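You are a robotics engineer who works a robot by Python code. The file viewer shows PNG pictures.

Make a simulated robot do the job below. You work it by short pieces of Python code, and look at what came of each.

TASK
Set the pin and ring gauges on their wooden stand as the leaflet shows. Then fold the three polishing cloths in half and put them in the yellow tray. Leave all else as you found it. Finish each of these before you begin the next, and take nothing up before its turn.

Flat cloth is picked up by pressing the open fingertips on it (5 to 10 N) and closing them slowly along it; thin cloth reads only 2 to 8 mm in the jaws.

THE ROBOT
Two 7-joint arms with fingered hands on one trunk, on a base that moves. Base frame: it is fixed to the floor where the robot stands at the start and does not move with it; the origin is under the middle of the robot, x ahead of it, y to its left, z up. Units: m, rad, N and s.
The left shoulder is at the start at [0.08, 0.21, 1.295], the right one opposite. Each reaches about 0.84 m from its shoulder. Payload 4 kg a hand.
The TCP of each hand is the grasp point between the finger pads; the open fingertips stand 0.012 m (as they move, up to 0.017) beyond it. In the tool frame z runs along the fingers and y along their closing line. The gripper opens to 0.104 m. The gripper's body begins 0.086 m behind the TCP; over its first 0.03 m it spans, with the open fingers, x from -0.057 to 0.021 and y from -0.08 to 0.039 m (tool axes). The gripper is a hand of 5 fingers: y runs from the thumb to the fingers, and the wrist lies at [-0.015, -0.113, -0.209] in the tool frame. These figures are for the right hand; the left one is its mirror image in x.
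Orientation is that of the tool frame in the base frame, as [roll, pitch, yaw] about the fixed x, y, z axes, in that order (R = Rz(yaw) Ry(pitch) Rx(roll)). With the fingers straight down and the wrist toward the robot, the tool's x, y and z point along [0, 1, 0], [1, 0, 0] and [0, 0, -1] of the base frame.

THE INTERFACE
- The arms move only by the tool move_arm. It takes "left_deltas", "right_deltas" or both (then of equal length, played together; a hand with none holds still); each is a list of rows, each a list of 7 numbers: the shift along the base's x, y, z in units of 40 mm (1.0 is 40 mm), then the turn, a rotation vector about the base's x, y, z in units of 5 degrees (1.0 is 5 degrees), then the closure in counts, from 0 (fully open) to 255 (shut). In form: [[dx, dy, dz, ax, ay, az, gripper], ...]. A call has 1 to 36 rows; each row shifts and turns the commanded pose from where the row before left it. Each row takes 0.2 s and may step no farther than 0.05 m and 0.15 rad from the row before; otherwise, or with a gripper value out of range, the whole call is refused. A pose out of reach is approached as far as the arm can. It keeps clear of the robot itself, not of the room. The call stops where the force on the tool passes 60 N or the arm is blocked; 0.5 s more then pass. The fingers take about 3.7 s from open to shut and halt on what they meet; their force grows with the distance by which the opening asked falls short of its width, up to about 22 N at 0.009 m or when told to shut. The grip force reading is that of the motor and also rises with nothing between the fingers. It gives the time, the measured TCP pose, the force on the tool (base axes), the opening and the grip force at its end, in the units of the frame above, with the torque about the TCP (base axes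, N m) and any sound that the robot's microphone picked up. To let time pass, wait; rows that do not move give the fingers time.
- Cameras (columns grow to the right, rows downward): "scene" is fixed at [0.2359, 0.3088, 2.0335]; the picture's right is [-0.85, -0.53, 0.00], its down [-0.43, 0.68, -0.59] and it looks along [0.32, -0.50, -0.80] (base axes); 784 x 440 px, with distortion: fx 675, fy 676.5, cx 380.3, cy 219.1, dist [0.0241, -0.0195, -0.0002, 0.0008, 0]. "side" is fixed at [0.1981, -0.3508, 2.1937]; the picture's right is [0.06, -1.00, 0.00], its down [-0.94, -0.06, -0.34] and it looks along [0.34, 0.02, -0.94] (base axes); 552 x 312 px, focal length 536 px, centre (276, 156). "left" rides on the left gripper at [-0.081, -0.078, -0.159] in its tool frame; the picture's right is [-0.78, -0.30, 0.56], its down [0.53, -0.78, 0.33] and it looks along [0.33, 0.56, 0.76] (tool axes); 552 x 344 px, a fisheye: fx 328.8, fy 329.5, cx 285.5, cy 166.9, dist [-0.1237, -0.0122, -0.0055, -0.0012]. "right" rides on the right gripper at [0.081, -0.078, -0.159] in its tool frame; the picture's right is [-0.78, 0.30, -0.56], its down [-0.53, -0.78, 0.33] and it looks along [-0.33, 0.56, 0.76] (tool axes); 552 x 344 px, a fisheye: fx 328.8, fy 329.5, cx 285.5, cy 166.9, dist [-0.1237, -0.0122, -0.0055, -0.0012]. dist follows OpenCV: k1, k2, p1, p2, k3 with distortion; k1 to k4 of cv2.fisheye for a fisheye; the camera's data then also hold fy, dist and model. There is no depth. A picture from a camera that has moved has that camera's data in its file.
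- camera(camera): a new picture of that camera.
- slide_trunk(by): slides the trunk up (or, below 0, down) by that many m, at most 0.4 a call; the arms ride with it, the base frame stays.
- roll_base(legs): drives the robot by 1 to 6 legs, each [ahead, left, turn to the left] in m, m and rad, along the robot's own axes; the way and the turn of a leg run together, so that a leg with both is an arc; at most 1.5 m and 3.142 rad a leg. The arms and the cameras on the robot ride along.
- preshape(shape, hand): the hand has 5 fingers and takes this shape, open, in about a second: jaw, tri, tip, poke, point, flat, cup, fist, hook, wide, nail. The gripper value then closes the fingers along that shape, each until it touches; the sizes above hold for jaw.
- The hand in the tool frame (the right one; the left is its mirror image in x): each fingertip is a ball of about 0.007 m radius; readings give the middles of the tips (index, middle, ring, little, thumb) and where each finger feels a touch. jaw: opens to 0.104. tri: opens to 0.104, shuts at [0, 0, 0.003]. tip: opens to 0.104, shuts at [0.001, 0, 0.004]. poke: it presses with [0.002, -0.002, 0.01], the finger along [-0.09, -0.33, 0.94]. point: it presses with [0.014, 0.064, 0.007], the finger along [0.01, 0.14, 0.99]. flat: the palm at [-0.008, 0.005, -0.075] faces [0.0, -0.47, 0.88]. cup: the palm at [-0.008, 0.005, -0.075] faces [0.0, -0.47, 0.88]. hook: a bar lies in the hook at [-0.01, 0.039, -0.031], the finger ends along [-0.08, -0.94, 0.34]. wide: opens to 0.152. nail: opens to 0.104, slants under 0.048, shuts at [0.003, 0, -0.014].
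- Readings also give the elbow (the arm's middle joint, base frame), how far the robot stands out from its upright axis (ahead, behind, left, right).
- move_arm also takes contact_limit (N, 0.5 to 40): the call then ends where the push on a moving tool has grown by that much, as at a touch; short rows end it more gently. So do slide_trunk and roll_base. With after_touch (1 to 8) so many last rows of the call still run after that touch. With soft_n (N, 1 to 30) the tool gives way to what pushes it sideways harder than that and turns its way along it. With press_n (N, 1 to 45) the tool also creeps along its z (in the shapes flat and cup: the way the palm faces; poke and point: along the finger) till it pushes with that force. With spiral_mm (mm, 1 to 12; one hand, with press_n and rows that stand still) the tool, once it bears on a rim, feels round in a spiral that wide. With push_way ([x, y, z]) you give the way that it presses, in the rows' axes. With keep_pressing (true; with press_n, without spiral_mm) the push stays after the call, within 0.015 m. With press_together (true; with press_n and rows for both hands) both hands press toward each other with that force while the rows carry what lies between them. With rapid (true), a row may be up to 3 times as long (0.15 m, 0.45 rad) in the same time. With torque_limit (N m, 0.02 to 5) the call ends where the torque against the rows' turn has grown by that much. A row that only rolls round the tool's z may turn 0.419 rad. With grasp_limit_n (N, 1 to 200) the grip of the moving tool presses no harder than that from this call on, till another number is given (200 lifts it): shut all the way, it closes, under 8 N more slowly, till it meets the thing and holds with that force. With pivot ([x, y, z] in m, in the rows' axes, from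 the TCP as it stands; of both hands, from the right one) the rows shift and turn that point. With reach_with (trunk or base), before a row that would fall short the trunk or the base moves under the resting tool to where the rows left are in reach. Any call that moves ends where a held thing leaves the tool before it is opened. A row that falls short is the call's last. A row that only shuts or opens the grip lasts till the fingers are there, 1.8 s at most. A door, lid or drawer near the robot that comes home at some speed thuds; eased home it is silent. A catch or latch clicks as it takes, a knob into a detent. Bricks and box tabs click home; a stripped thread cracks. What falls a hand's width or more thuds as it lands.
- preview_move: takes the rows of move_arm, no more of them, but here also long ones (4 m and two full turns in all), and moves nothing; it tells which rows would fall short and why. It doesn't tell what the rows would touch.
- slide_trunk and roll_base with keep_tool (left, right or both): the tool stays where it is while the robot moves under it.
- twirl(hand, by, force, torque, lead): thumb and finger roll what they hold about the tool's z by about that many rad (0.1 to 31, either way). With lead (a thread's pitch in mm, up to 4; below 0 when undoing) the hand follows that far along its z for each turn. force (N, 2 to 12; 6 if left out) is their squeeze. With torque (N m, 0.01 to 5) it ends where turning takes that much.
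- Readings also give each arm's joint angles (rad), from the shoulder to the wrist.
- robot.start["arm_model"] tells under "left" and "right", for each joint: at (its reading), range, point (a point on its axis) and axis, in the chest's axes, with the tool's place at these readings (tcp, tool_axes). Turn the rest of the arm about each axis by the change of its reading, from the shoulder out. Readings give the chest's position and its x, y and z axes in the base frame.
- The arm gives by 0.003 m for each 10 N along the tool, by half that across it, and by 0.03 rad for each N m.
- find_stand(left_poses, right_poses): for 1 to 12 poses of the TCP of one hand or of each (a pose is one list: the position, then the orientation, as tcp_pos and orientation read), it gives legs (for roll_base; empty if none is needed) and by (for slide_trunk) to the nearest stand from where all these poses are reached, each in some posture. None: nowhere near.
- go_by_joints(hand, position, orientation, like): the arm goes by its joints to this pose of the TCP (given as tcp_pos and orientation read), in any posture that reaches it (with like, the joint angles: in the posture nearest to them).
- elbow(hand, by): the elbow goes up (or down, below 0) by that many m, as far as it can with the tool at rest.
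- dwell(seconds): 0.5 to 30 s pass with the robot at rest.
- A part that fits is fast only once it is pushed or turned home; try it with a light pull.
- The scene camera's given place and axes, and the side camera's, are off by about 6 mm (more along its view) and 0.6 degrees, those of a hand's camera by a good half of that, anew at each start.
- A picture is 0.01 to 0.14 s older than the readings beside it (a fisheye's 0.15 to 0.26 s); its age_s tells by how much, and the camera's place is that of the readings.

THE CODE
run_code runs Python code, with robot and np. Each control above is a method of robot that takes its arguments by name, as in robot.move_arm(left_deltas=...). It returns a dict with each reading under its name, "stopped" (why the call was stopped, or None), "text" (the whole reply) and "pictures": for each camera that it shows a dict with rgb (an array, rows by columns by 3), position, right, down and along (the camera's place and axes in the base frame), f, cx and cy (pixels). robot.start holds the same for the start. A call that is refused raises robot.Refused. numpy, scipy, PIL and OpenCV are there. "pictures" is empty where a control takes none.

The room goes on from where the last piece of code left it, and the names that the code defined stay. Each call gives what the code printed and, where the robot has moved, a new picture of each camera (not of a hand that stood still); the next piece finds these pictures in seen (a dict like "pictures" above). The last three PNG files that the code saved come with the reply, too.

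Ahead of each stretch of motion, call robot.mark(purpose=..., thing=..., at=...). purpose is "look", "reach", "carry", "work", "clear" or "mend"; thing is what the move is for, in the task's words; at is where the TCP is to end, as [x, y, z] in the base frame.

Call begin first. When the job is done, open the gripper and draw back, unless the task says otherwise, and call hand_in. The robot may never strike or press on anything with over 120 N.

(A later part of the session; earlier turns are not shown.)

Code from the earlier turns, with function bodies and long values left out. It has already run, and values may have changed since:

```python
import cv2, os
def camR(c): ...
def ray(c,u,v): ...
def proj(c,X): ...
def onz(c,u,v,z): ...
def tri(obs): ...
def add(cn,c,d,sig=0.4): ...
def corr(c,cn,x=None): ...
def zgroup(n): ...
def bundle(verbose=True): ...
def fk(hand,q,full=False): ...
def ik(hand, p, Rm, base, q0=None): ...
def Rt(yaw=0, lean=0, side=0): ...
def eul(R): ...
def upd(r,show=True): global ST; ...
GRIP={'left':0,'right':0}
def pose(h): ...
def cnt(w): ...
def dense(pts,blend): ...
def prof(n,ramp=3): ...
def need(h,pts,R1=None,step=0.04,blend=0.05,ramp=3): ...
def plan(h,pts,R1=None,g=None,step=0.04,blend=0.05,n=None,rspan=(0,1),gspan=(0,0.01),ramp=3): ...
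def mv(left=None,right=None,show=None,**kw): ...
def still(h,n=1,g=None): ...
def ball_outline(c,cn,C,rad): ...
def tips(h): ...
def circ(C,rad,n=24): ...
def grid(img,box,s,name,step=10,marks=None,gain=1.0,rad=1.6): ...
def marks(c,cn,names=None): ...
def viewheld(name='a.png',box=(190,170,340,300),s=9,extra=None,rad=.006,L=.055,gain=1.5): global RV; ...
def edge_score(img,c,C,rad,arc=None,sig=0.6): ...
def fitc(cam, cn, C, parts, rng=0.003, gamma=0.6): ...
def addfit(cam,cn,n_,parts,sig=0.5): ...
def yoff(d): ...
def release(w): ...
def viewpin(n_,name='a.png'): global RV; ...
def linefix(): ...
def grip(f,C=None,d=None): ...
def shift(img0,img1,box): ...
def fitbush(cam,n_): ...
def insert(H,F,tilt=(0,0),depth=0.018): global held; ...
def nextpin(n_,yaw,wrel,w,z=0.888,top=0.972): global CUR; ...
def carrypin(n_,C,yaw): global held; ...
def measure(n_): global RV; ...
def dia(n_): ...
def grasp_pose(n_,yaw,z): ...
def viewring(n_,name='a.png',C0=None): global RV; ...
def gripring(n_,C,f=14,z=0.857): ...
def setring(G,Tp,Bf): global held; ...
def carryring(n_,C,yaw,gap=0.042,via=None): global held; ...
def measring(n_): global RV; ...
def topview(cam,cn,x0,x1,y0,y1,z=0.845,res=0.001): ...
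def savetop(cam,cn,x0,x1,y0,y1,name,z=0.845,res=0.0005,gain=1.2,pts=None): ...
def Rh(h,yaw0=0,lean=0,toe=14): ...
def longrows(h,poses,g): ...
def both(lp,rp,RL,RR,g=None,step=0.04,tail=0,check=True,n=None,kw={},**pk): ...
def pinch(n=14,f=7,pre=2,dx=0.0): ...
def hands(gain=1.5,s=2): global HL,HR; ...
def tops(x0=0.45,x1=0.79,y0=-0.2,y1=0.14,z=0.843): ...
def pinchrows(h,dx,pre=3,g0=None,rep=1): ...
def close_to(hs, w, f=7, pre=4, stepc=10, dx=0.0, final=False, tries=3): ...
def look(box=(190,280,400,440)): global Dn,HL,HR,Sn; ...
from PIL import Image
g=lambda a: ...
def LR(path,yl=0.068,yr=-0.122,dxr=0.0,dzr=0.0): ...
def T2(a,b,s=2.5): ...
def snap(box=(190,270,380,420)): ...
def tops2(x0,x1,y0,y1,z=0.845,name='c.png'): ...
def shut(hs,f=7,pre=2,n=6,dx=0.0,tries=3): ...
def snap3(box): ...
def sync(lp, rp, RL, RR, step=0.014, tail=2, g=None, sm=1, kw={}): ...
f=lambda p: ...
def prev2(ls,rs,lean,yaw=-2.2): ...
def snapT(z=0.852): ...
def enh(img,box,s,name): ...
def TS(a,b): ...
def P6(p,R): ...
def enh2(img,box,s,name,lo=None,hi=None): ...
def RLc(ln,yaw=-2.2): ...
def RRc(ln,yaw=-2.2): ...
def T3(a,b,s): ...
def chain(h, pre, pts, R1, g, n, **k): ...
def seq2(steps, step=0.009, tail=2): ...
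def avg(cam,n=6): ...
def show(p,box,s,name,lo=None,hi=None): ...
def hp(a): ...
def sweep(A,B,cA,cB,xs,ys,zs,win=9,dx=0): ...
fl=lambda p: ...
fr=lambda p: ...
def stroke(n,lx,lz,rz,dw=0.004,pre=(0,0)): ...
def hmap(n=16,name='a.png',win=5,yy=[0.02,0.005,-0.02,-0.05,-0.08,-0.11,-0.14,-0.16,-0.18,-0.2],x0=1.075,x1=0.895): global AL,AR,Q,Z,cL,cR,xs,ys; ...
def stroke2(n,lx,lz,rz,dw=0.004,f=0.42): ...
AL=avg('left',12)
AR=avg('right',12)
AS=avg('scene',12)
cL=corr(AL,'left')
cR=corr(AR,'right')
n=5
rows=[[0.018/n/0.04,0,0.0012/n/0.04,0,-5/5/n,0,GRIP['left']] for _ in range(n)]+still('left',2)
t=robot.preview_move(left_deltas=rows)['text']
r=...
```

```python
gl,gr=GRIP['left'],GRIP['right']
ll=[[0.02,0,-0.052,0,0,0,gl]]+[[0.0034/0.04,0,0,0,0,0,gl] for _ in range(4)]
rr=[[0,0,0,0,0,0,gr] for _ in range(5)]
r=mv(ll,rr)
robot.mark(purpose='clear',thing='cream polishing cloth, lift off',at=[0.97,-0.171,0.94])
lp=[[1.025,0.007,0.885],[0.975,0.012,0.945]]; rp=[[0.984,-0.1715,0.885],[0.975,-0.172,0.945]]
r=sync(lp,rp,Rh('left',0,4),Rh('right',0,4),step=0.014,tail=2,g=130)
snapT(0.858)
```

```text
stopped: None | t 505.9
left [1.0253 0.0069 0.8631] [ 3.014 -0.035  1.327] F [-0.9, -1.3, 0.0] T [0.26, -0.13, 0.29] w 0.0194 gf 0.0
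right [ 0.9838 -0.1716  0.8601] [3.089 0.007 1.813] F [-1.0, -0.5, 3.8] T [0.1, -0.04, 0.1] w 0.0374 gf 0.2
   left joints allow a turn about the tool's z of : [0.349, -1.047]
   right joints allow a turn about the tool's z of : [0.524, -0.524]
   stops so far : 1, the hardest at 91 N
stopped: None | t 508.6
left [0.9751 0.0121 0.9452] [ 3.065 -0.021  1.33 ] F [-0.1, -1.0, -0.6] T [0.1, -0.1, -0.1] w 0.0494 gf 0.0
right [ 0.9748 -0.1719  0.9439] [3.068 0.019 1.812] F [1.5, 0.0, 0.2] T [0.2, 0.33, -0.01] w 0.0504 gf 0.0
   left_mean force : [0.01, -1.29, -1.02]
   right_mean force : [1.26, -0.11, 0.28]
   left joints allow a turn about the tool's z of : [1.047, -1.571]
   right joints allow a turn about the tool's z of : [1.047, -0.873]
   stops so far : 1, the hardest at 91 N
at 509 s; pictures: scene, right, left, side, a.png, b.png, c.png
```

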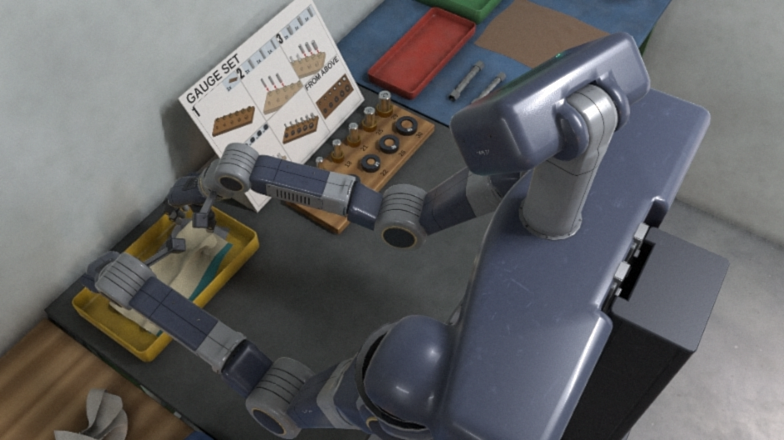

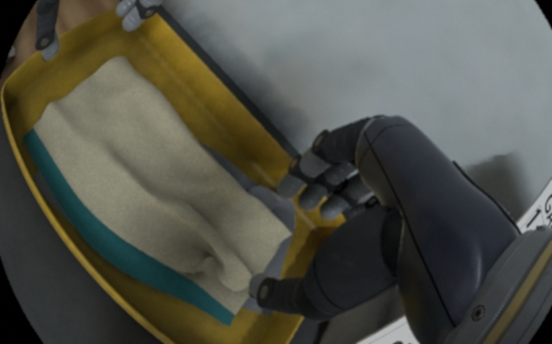

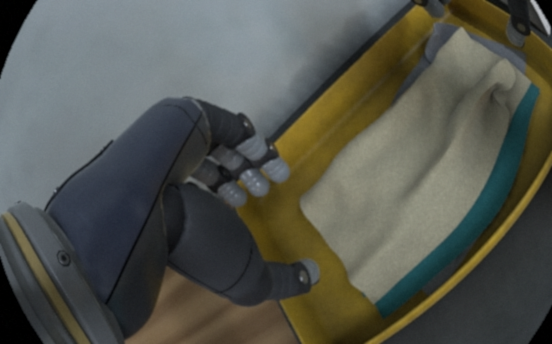

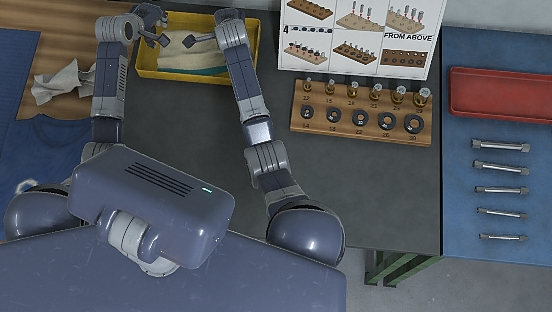

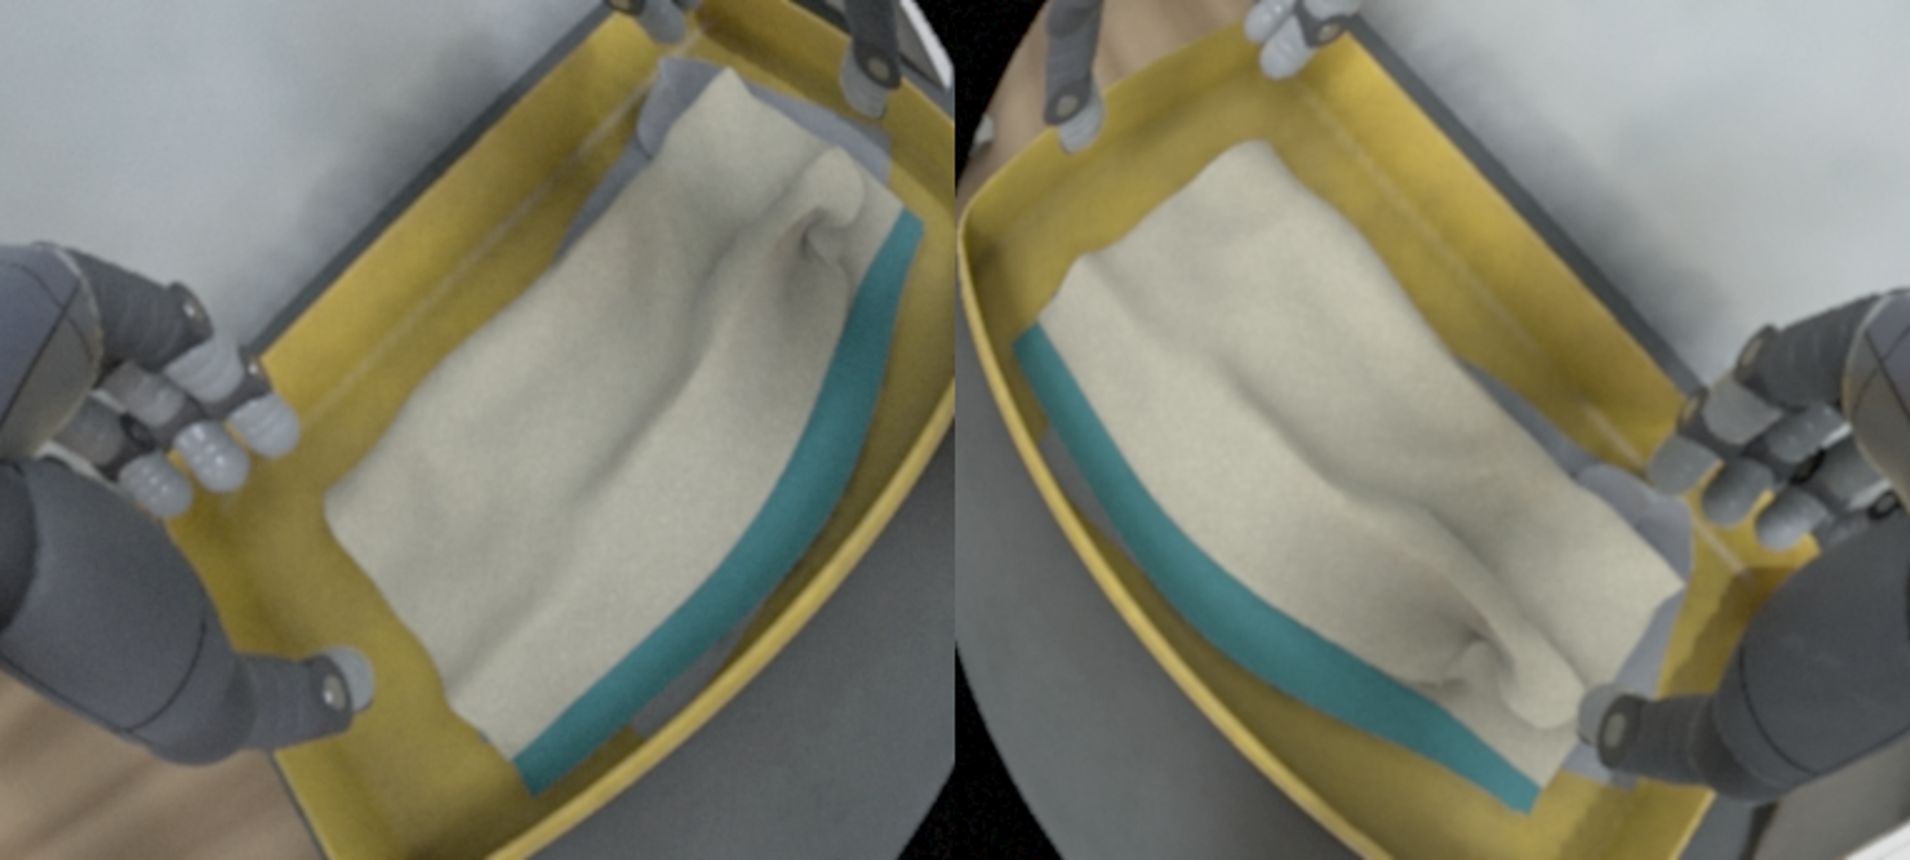

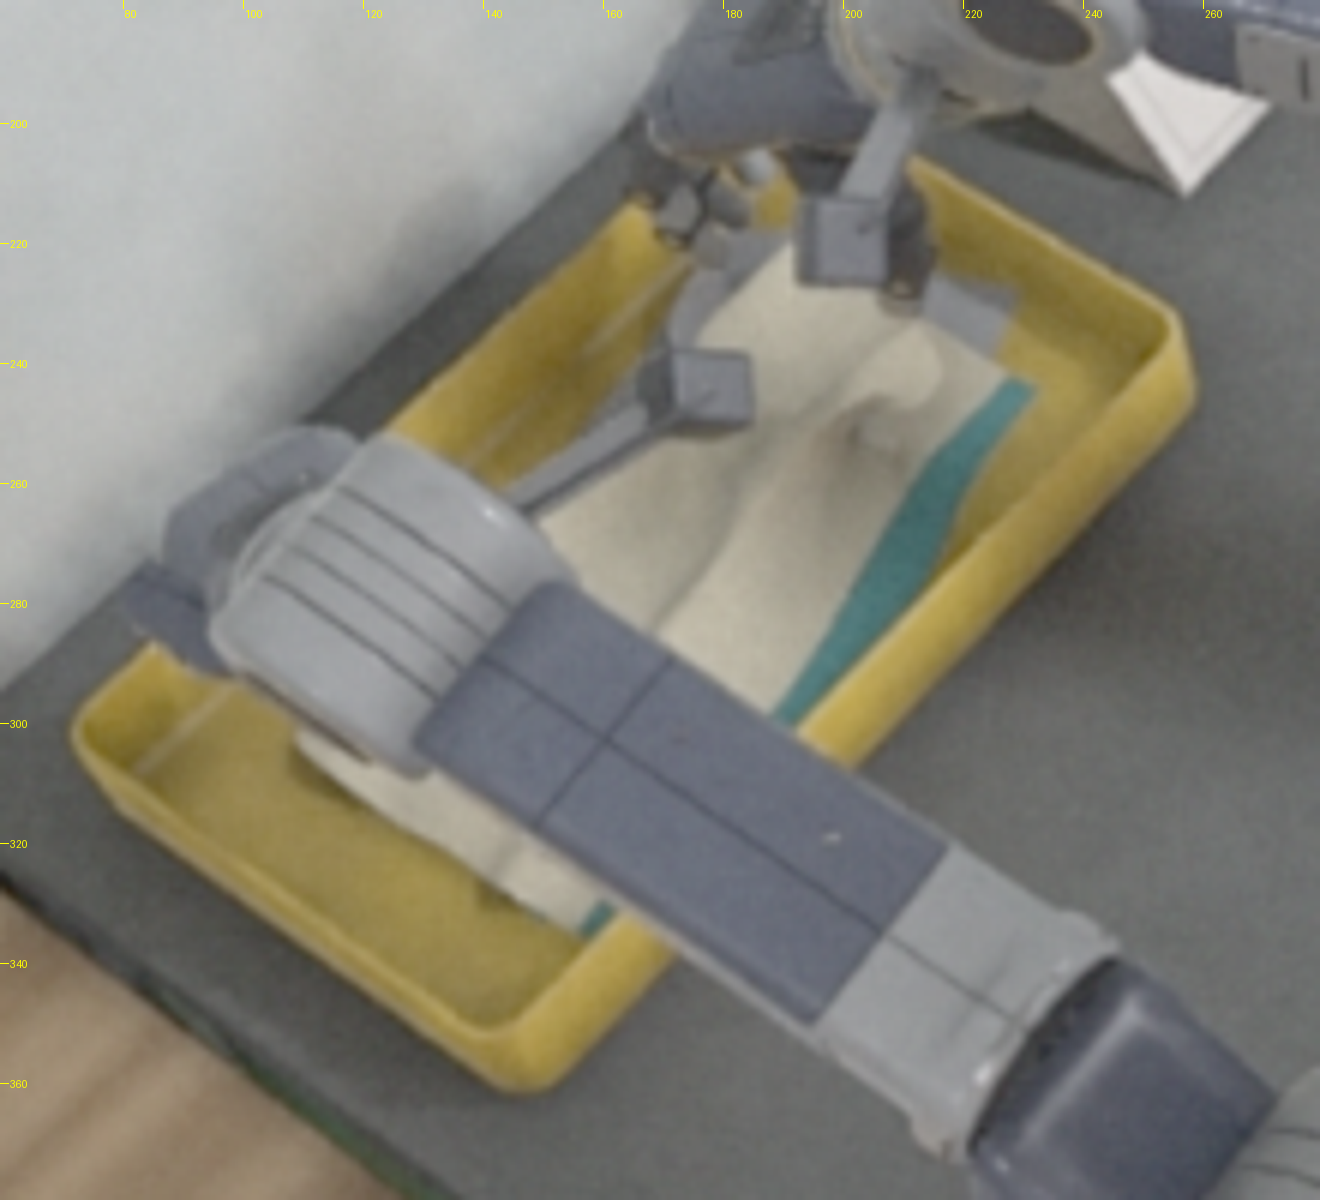

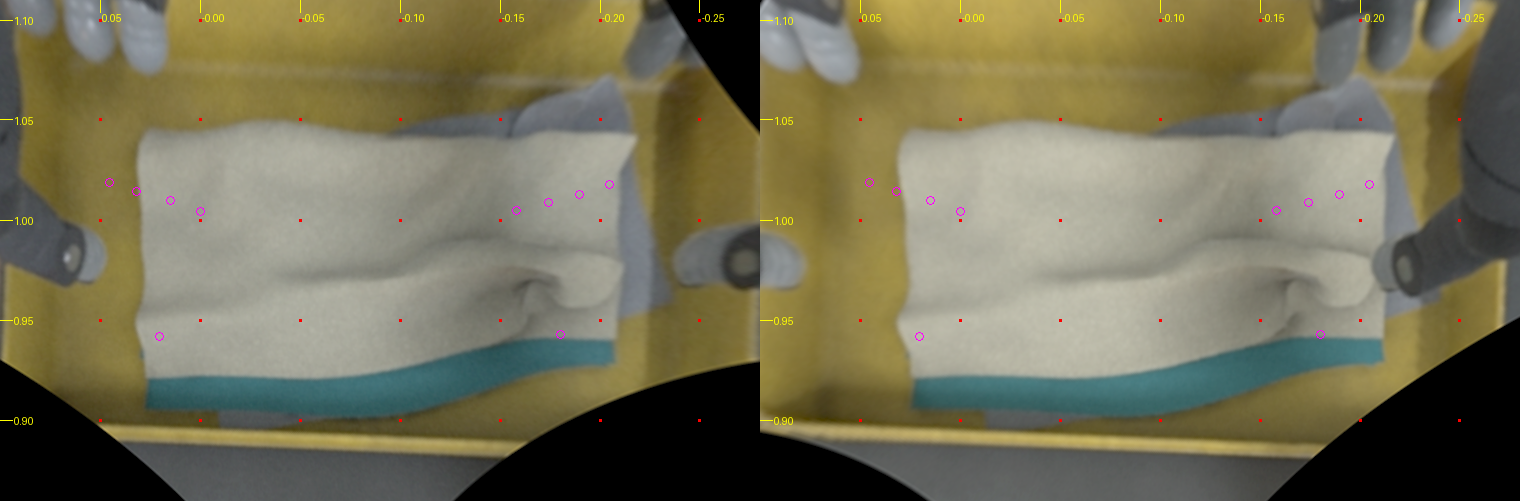

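```python
hmap(24,name='a.png',win=4,yy=[0.02,-0.02,-0.06,-0.1,-0.13,-0.15,-0.17,-0.18,-0.19,-0.2,-0.21])
show(AL,(455,40,552,140),12,'b.png',lo=40); show(AR,(160,210,280,335),10,'c.png',lo=40)
```

```text
(np.float32(0.8855419), 0.0003)
        0.020 -0.020 -0.060 -0.100 -0.130 -0.150 -0.170 -0.180 -0.190 -0.200 -0.210
1.060     845    849    867    864    836    865    863    842    841    840    841
1.054     853    854    855    835    842    852    858    850    850    845    841
1.048     859    855    861    845    851    853    858    856    854    856    858
1.042     868    861    866    852    858    856    861    857    856    858    860
1.036     863    866    863    861    862    860    865    860    876    861    862
1.030     857    875    863    864    866    865    856    859    858    871    849
1.024     857    864    859    881    876    880    856    857    856    852    848
1.018     850    888    857    887    865    884    855    852    885    851    847
1.012     851    862    857    892    865    891    852    851    850    852    847
1.006     849    863    856    854    864    834    853    851    850    848    847
1.000     851    862    857    854    862    841    854    852    850    850    846
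0.994     851    861    857    856    858    855    845    839    851    853    850
0.988     851    861    830    831    865    842    853    859    856    857      -
0.982     853    861    837    856    873    853    855    849    861    862      -
0.976     853    862    857    859    872    862    864    860    864    860      -
0.970     851    861    863    867    872    873    869    861    862    835      -
0.964     831    862    868    870    886    853    855    854    858    840    830
0.958     851    862    867    881    851    849    851    854    849    845    848
0.952     856    863    863    894    850    850    853    846    844    834    833
0.946     855    861    860    851    849    840    852    846    848    842    835
0.940     849    855    854    849    848    845    862    855    846    844    842
0.934     841    850    851    832    843    849    868    861    830    843    833
0.928     841    849    848    842    845    888    839    832    858    843    830
0.922     846    858    857    845    844    839    830    838    840    842    831
0.916     846    867    871    845    830    841    834    852    842    840    832
0.910     830    848    844    830    833    840    841    842    847    832      -
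0.904     842    860    844    841    844    857    840    866    852      -      -
at 509 s; pictures: a.png, b.png, c.png
```

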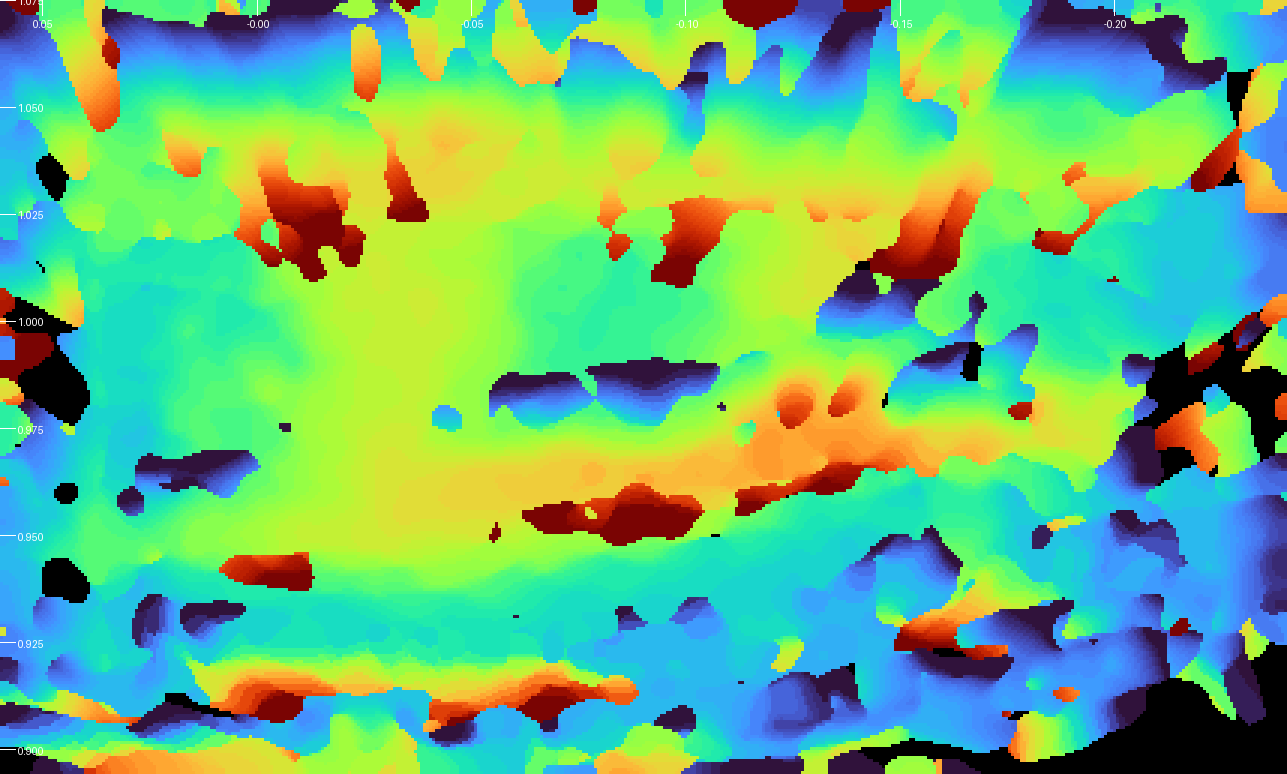

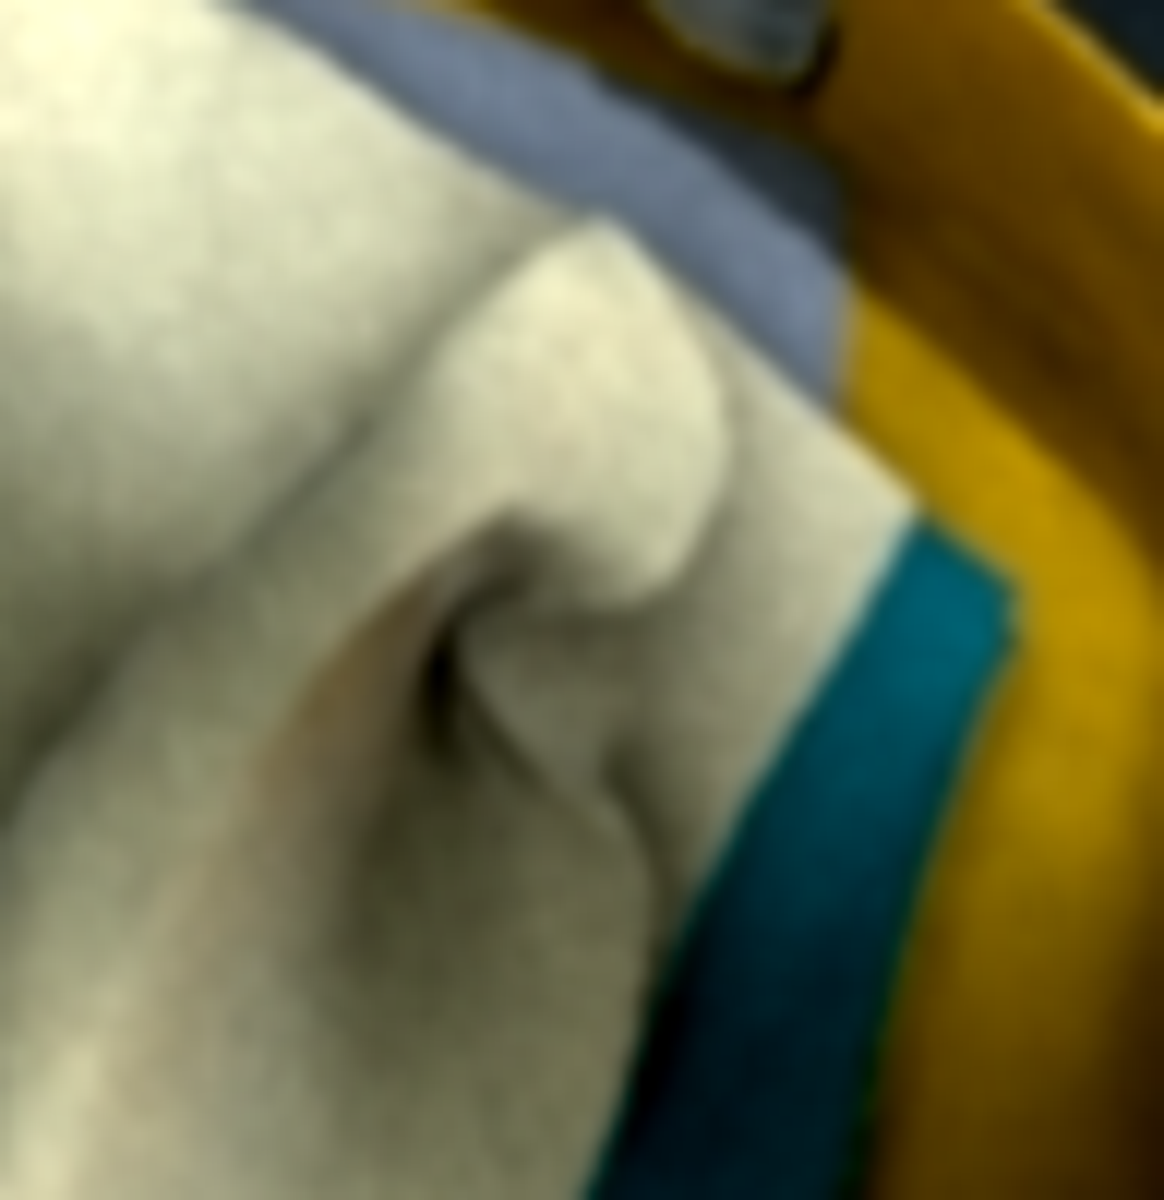

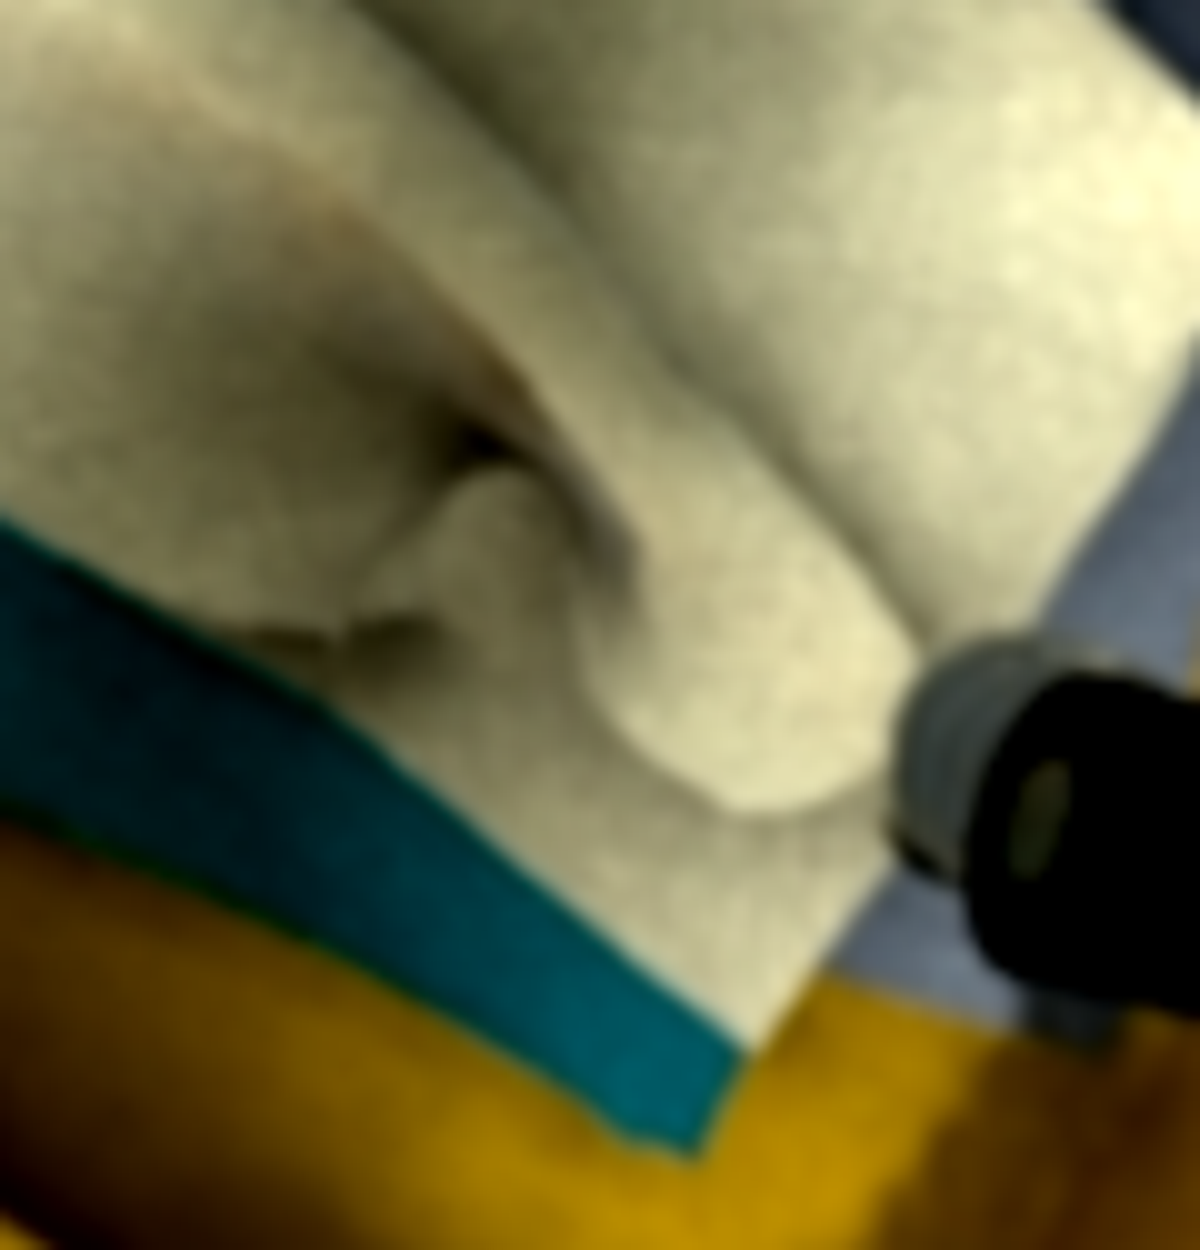

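```python
fl=lambda p:(455+(p[0]+.5)/12-.5,40+(p[1]+.5)/12-.5); fr=lambda p:(160+(p[0]+.5)/10-.5,210+(p[1]+.5)/10-.5)
for n,a,b in [('pocket',(437,685),(487,442)),('spike',(600,790),(345,635)),('bump',(470,625),(520,468)),('curl near',(660,585),(730,808)),('crest side',(600,215),(930,680)),('lower corner',(920,507),(752,1055)),('hem',(655,900),(235,640)),('teal c',(1018,590),(697,1160)),('inner',(520,530),(630,560))]:
    print(n,tri([(cL,*fl(a)),(cR,*fr(b))]))
def show2(p,box,s,name,sig=6,k=0.85):
    x0,y0,x1,y1=box; a=p['rgb'][y0:y1,x0:x1].astype(np.float32)
    a=cv2.resize(a,None,fx=s,fy=s,interpolation=cv2.INTER_CUBIC).mean(2)
    b=cv2.GaussianBlur(a,(0,0),0.4*s)-k*cv2.GaussianBlur(a,(0,0),sig*s)
    m=np.median(b); b=np.clip((b-m)/28+0.55,0,1)*255
    Image.fromarray(b.astype(np.uint8)).save(name)
show2(AL,(470,50,540,130),14,'a.png',sig=3); show2(AR,(175,235,265,325),12,'b.png',sig=3)
AS=avg('scene',30); show2(AS,(185,220,240,270),20,'c.png',sig=3)
```

```text
pocket (array([ 0.971 , -0.1642,  0.853 ]), array([0.46, 0.46]))
spike (array([ 0.9493, -0.1624,  0.8601]), array([2.34, 2.6 ]))
bump (array([ 0.9669, -0.1653,  0.8632]), array([0.45, 0.45]))
curl near (array([ 0.9844, -0.2236,  0.7883]), array([0.35, 0.41]))
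crest side (array([ 0.9709, -0.1995,  0.8751]), array([0.64, 0.67]))
lower corner (array([ 0.9452, -0.2176,  0.843 ]), array([0.13, 0.12]))
hem (array([ 0.9393, -0.1543,  0.8674]), array([1.29, 1.44]))
teal c (array([ 0.9339, -0.2197,  0.8404]), array([0.37, 0.39]))
inner (array([ 0.9701, -0.1788,  0.8572]), array([0.03, 0.01]))
at 509 s; pictures: a.png, b.png, c.png
```

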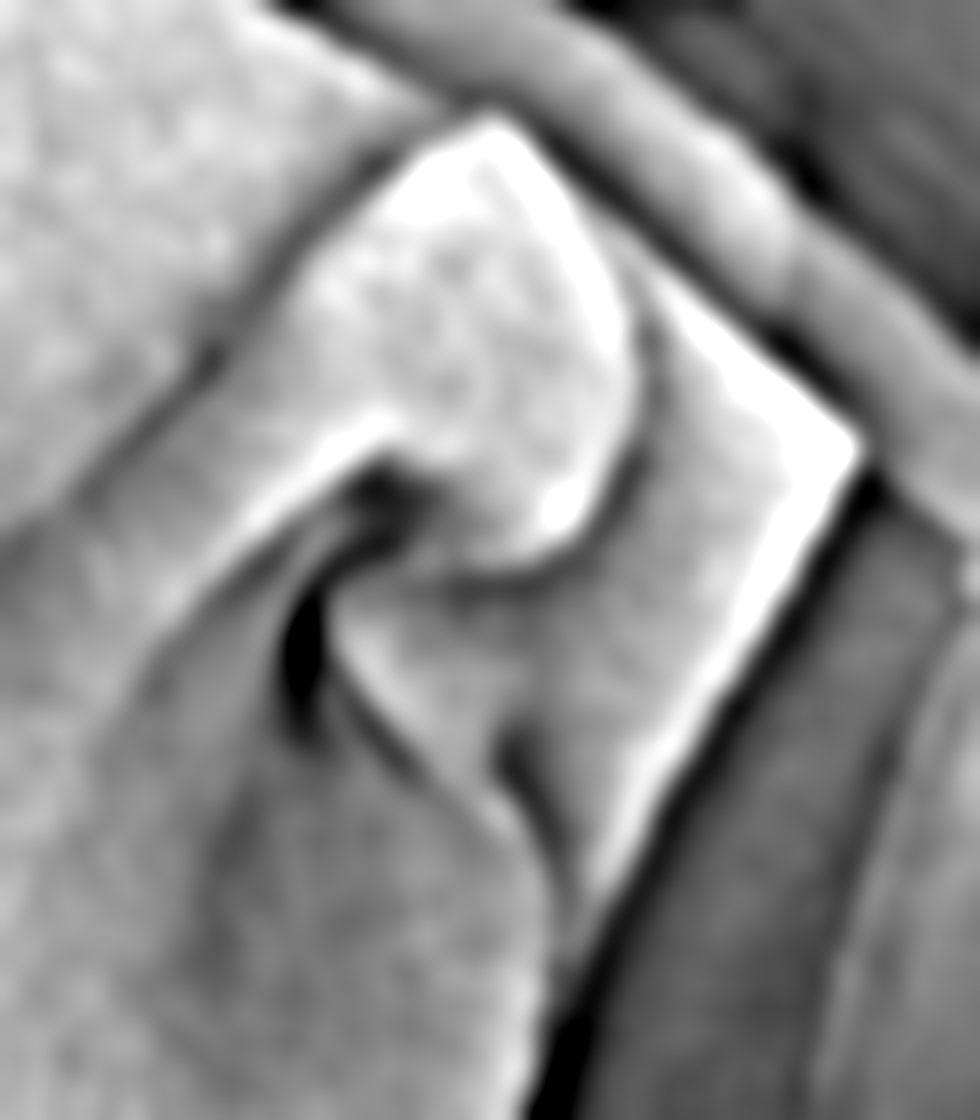

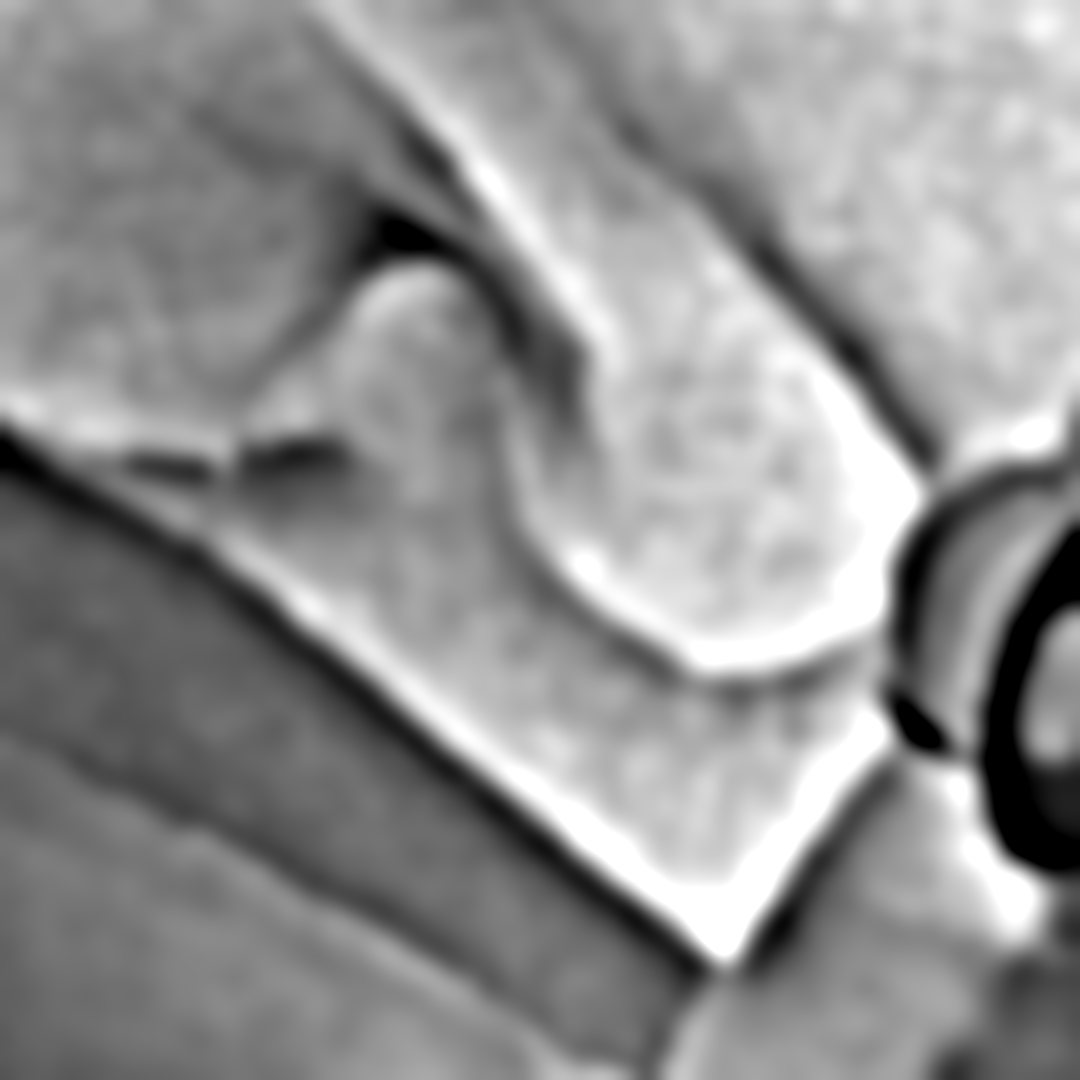

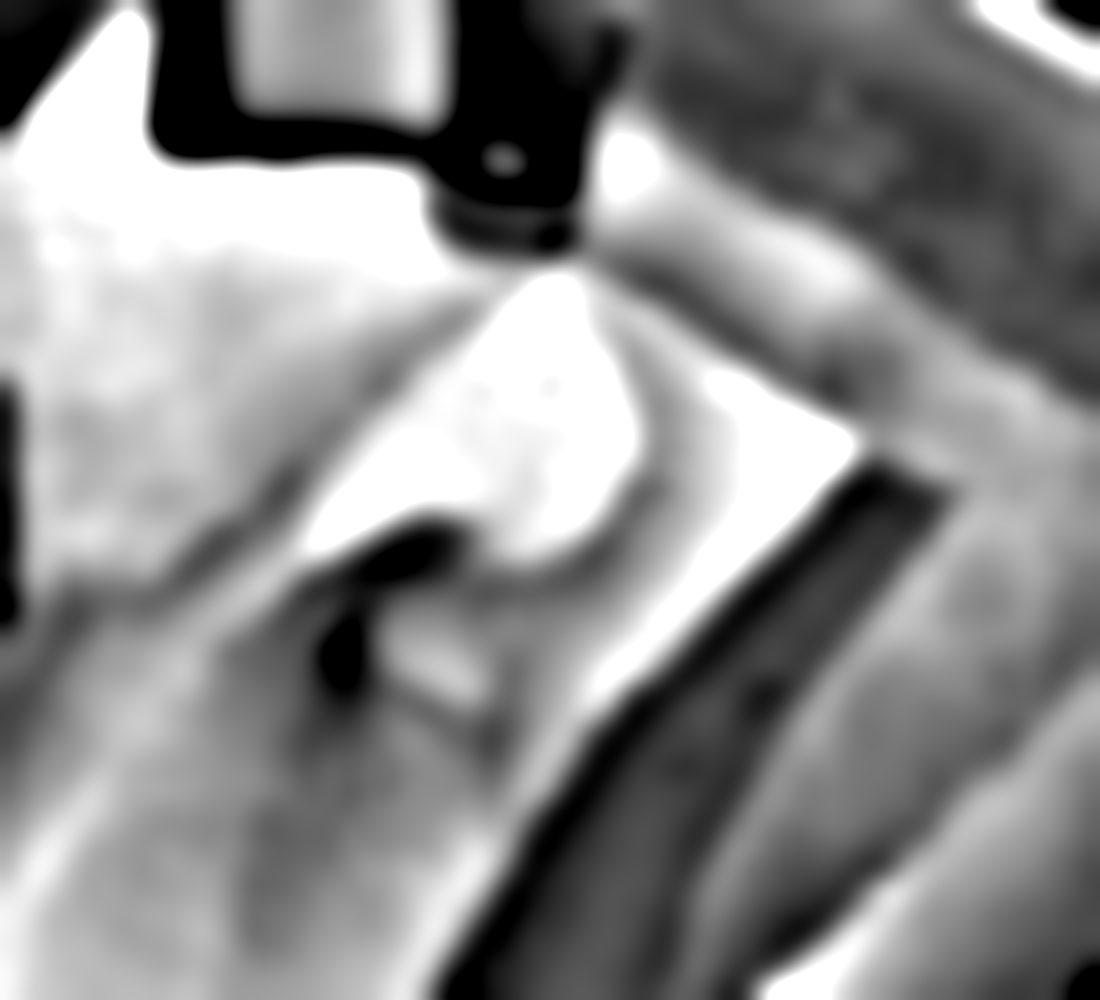

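```python
robot.mark(purpose='mend',thing='cream polishing cloth, curled corner',at=[0.972,-0.194,0.862])
RR=Rh('right',8,1.5)
rows=plan('right',[[0.972,-0.192,0.905],[0.972,-0.194,0.8625]],RR,g=cnt(0.035),step=0.013)+still('right',2,cnt(0.035))
t=robot.preview_move(right_deltas=rows)['text']; print(len(rows),t)
if t.startswith('every row'):
    r=mv(right=rows,contact_limit=None) if False else mv(right=rows)
    print(tips('right')); snapT(0.855)
```

```text
12 every row is in reach
right fingertips at the last pose, as now bent (base frame): [[1.0, -0.177, 0.86], [1.006, -0.193, 0.86], [1.013, -0.207, 0.864], [1.02, -0.22, 0.876], [0.942, -0.207, 0.859]]
stopped: None | t 511.0
right [ 0.9725 -0.1949  0.8634] [3.119 0.009 1.956] F [-1.2, -0.1, 0.9] T [0.02, -0.07, -0.06] w 0.0358 gf 0.0
   left_mean force : [-0.07, -1.03, -0.76]
   right_mean force : [-1.13, -0.17, 0.75]
   right joints allow a turn about the tool's z of : [0.873, -0.524]
   stops so far : 1, the hardest at 91 N
[[ 0.9926 -0.18    0.8596]
 [ 1.0002 -0.1959  0.8597]
 [ 1.0053 -0.2104  0.8643]
 [ 1.0134 -0.2252  0.8769]
 [ 0.9492 -0.204   0.8593]]
at 511 s; pictures: scene, right, side, a.png, b.png, c.png
```

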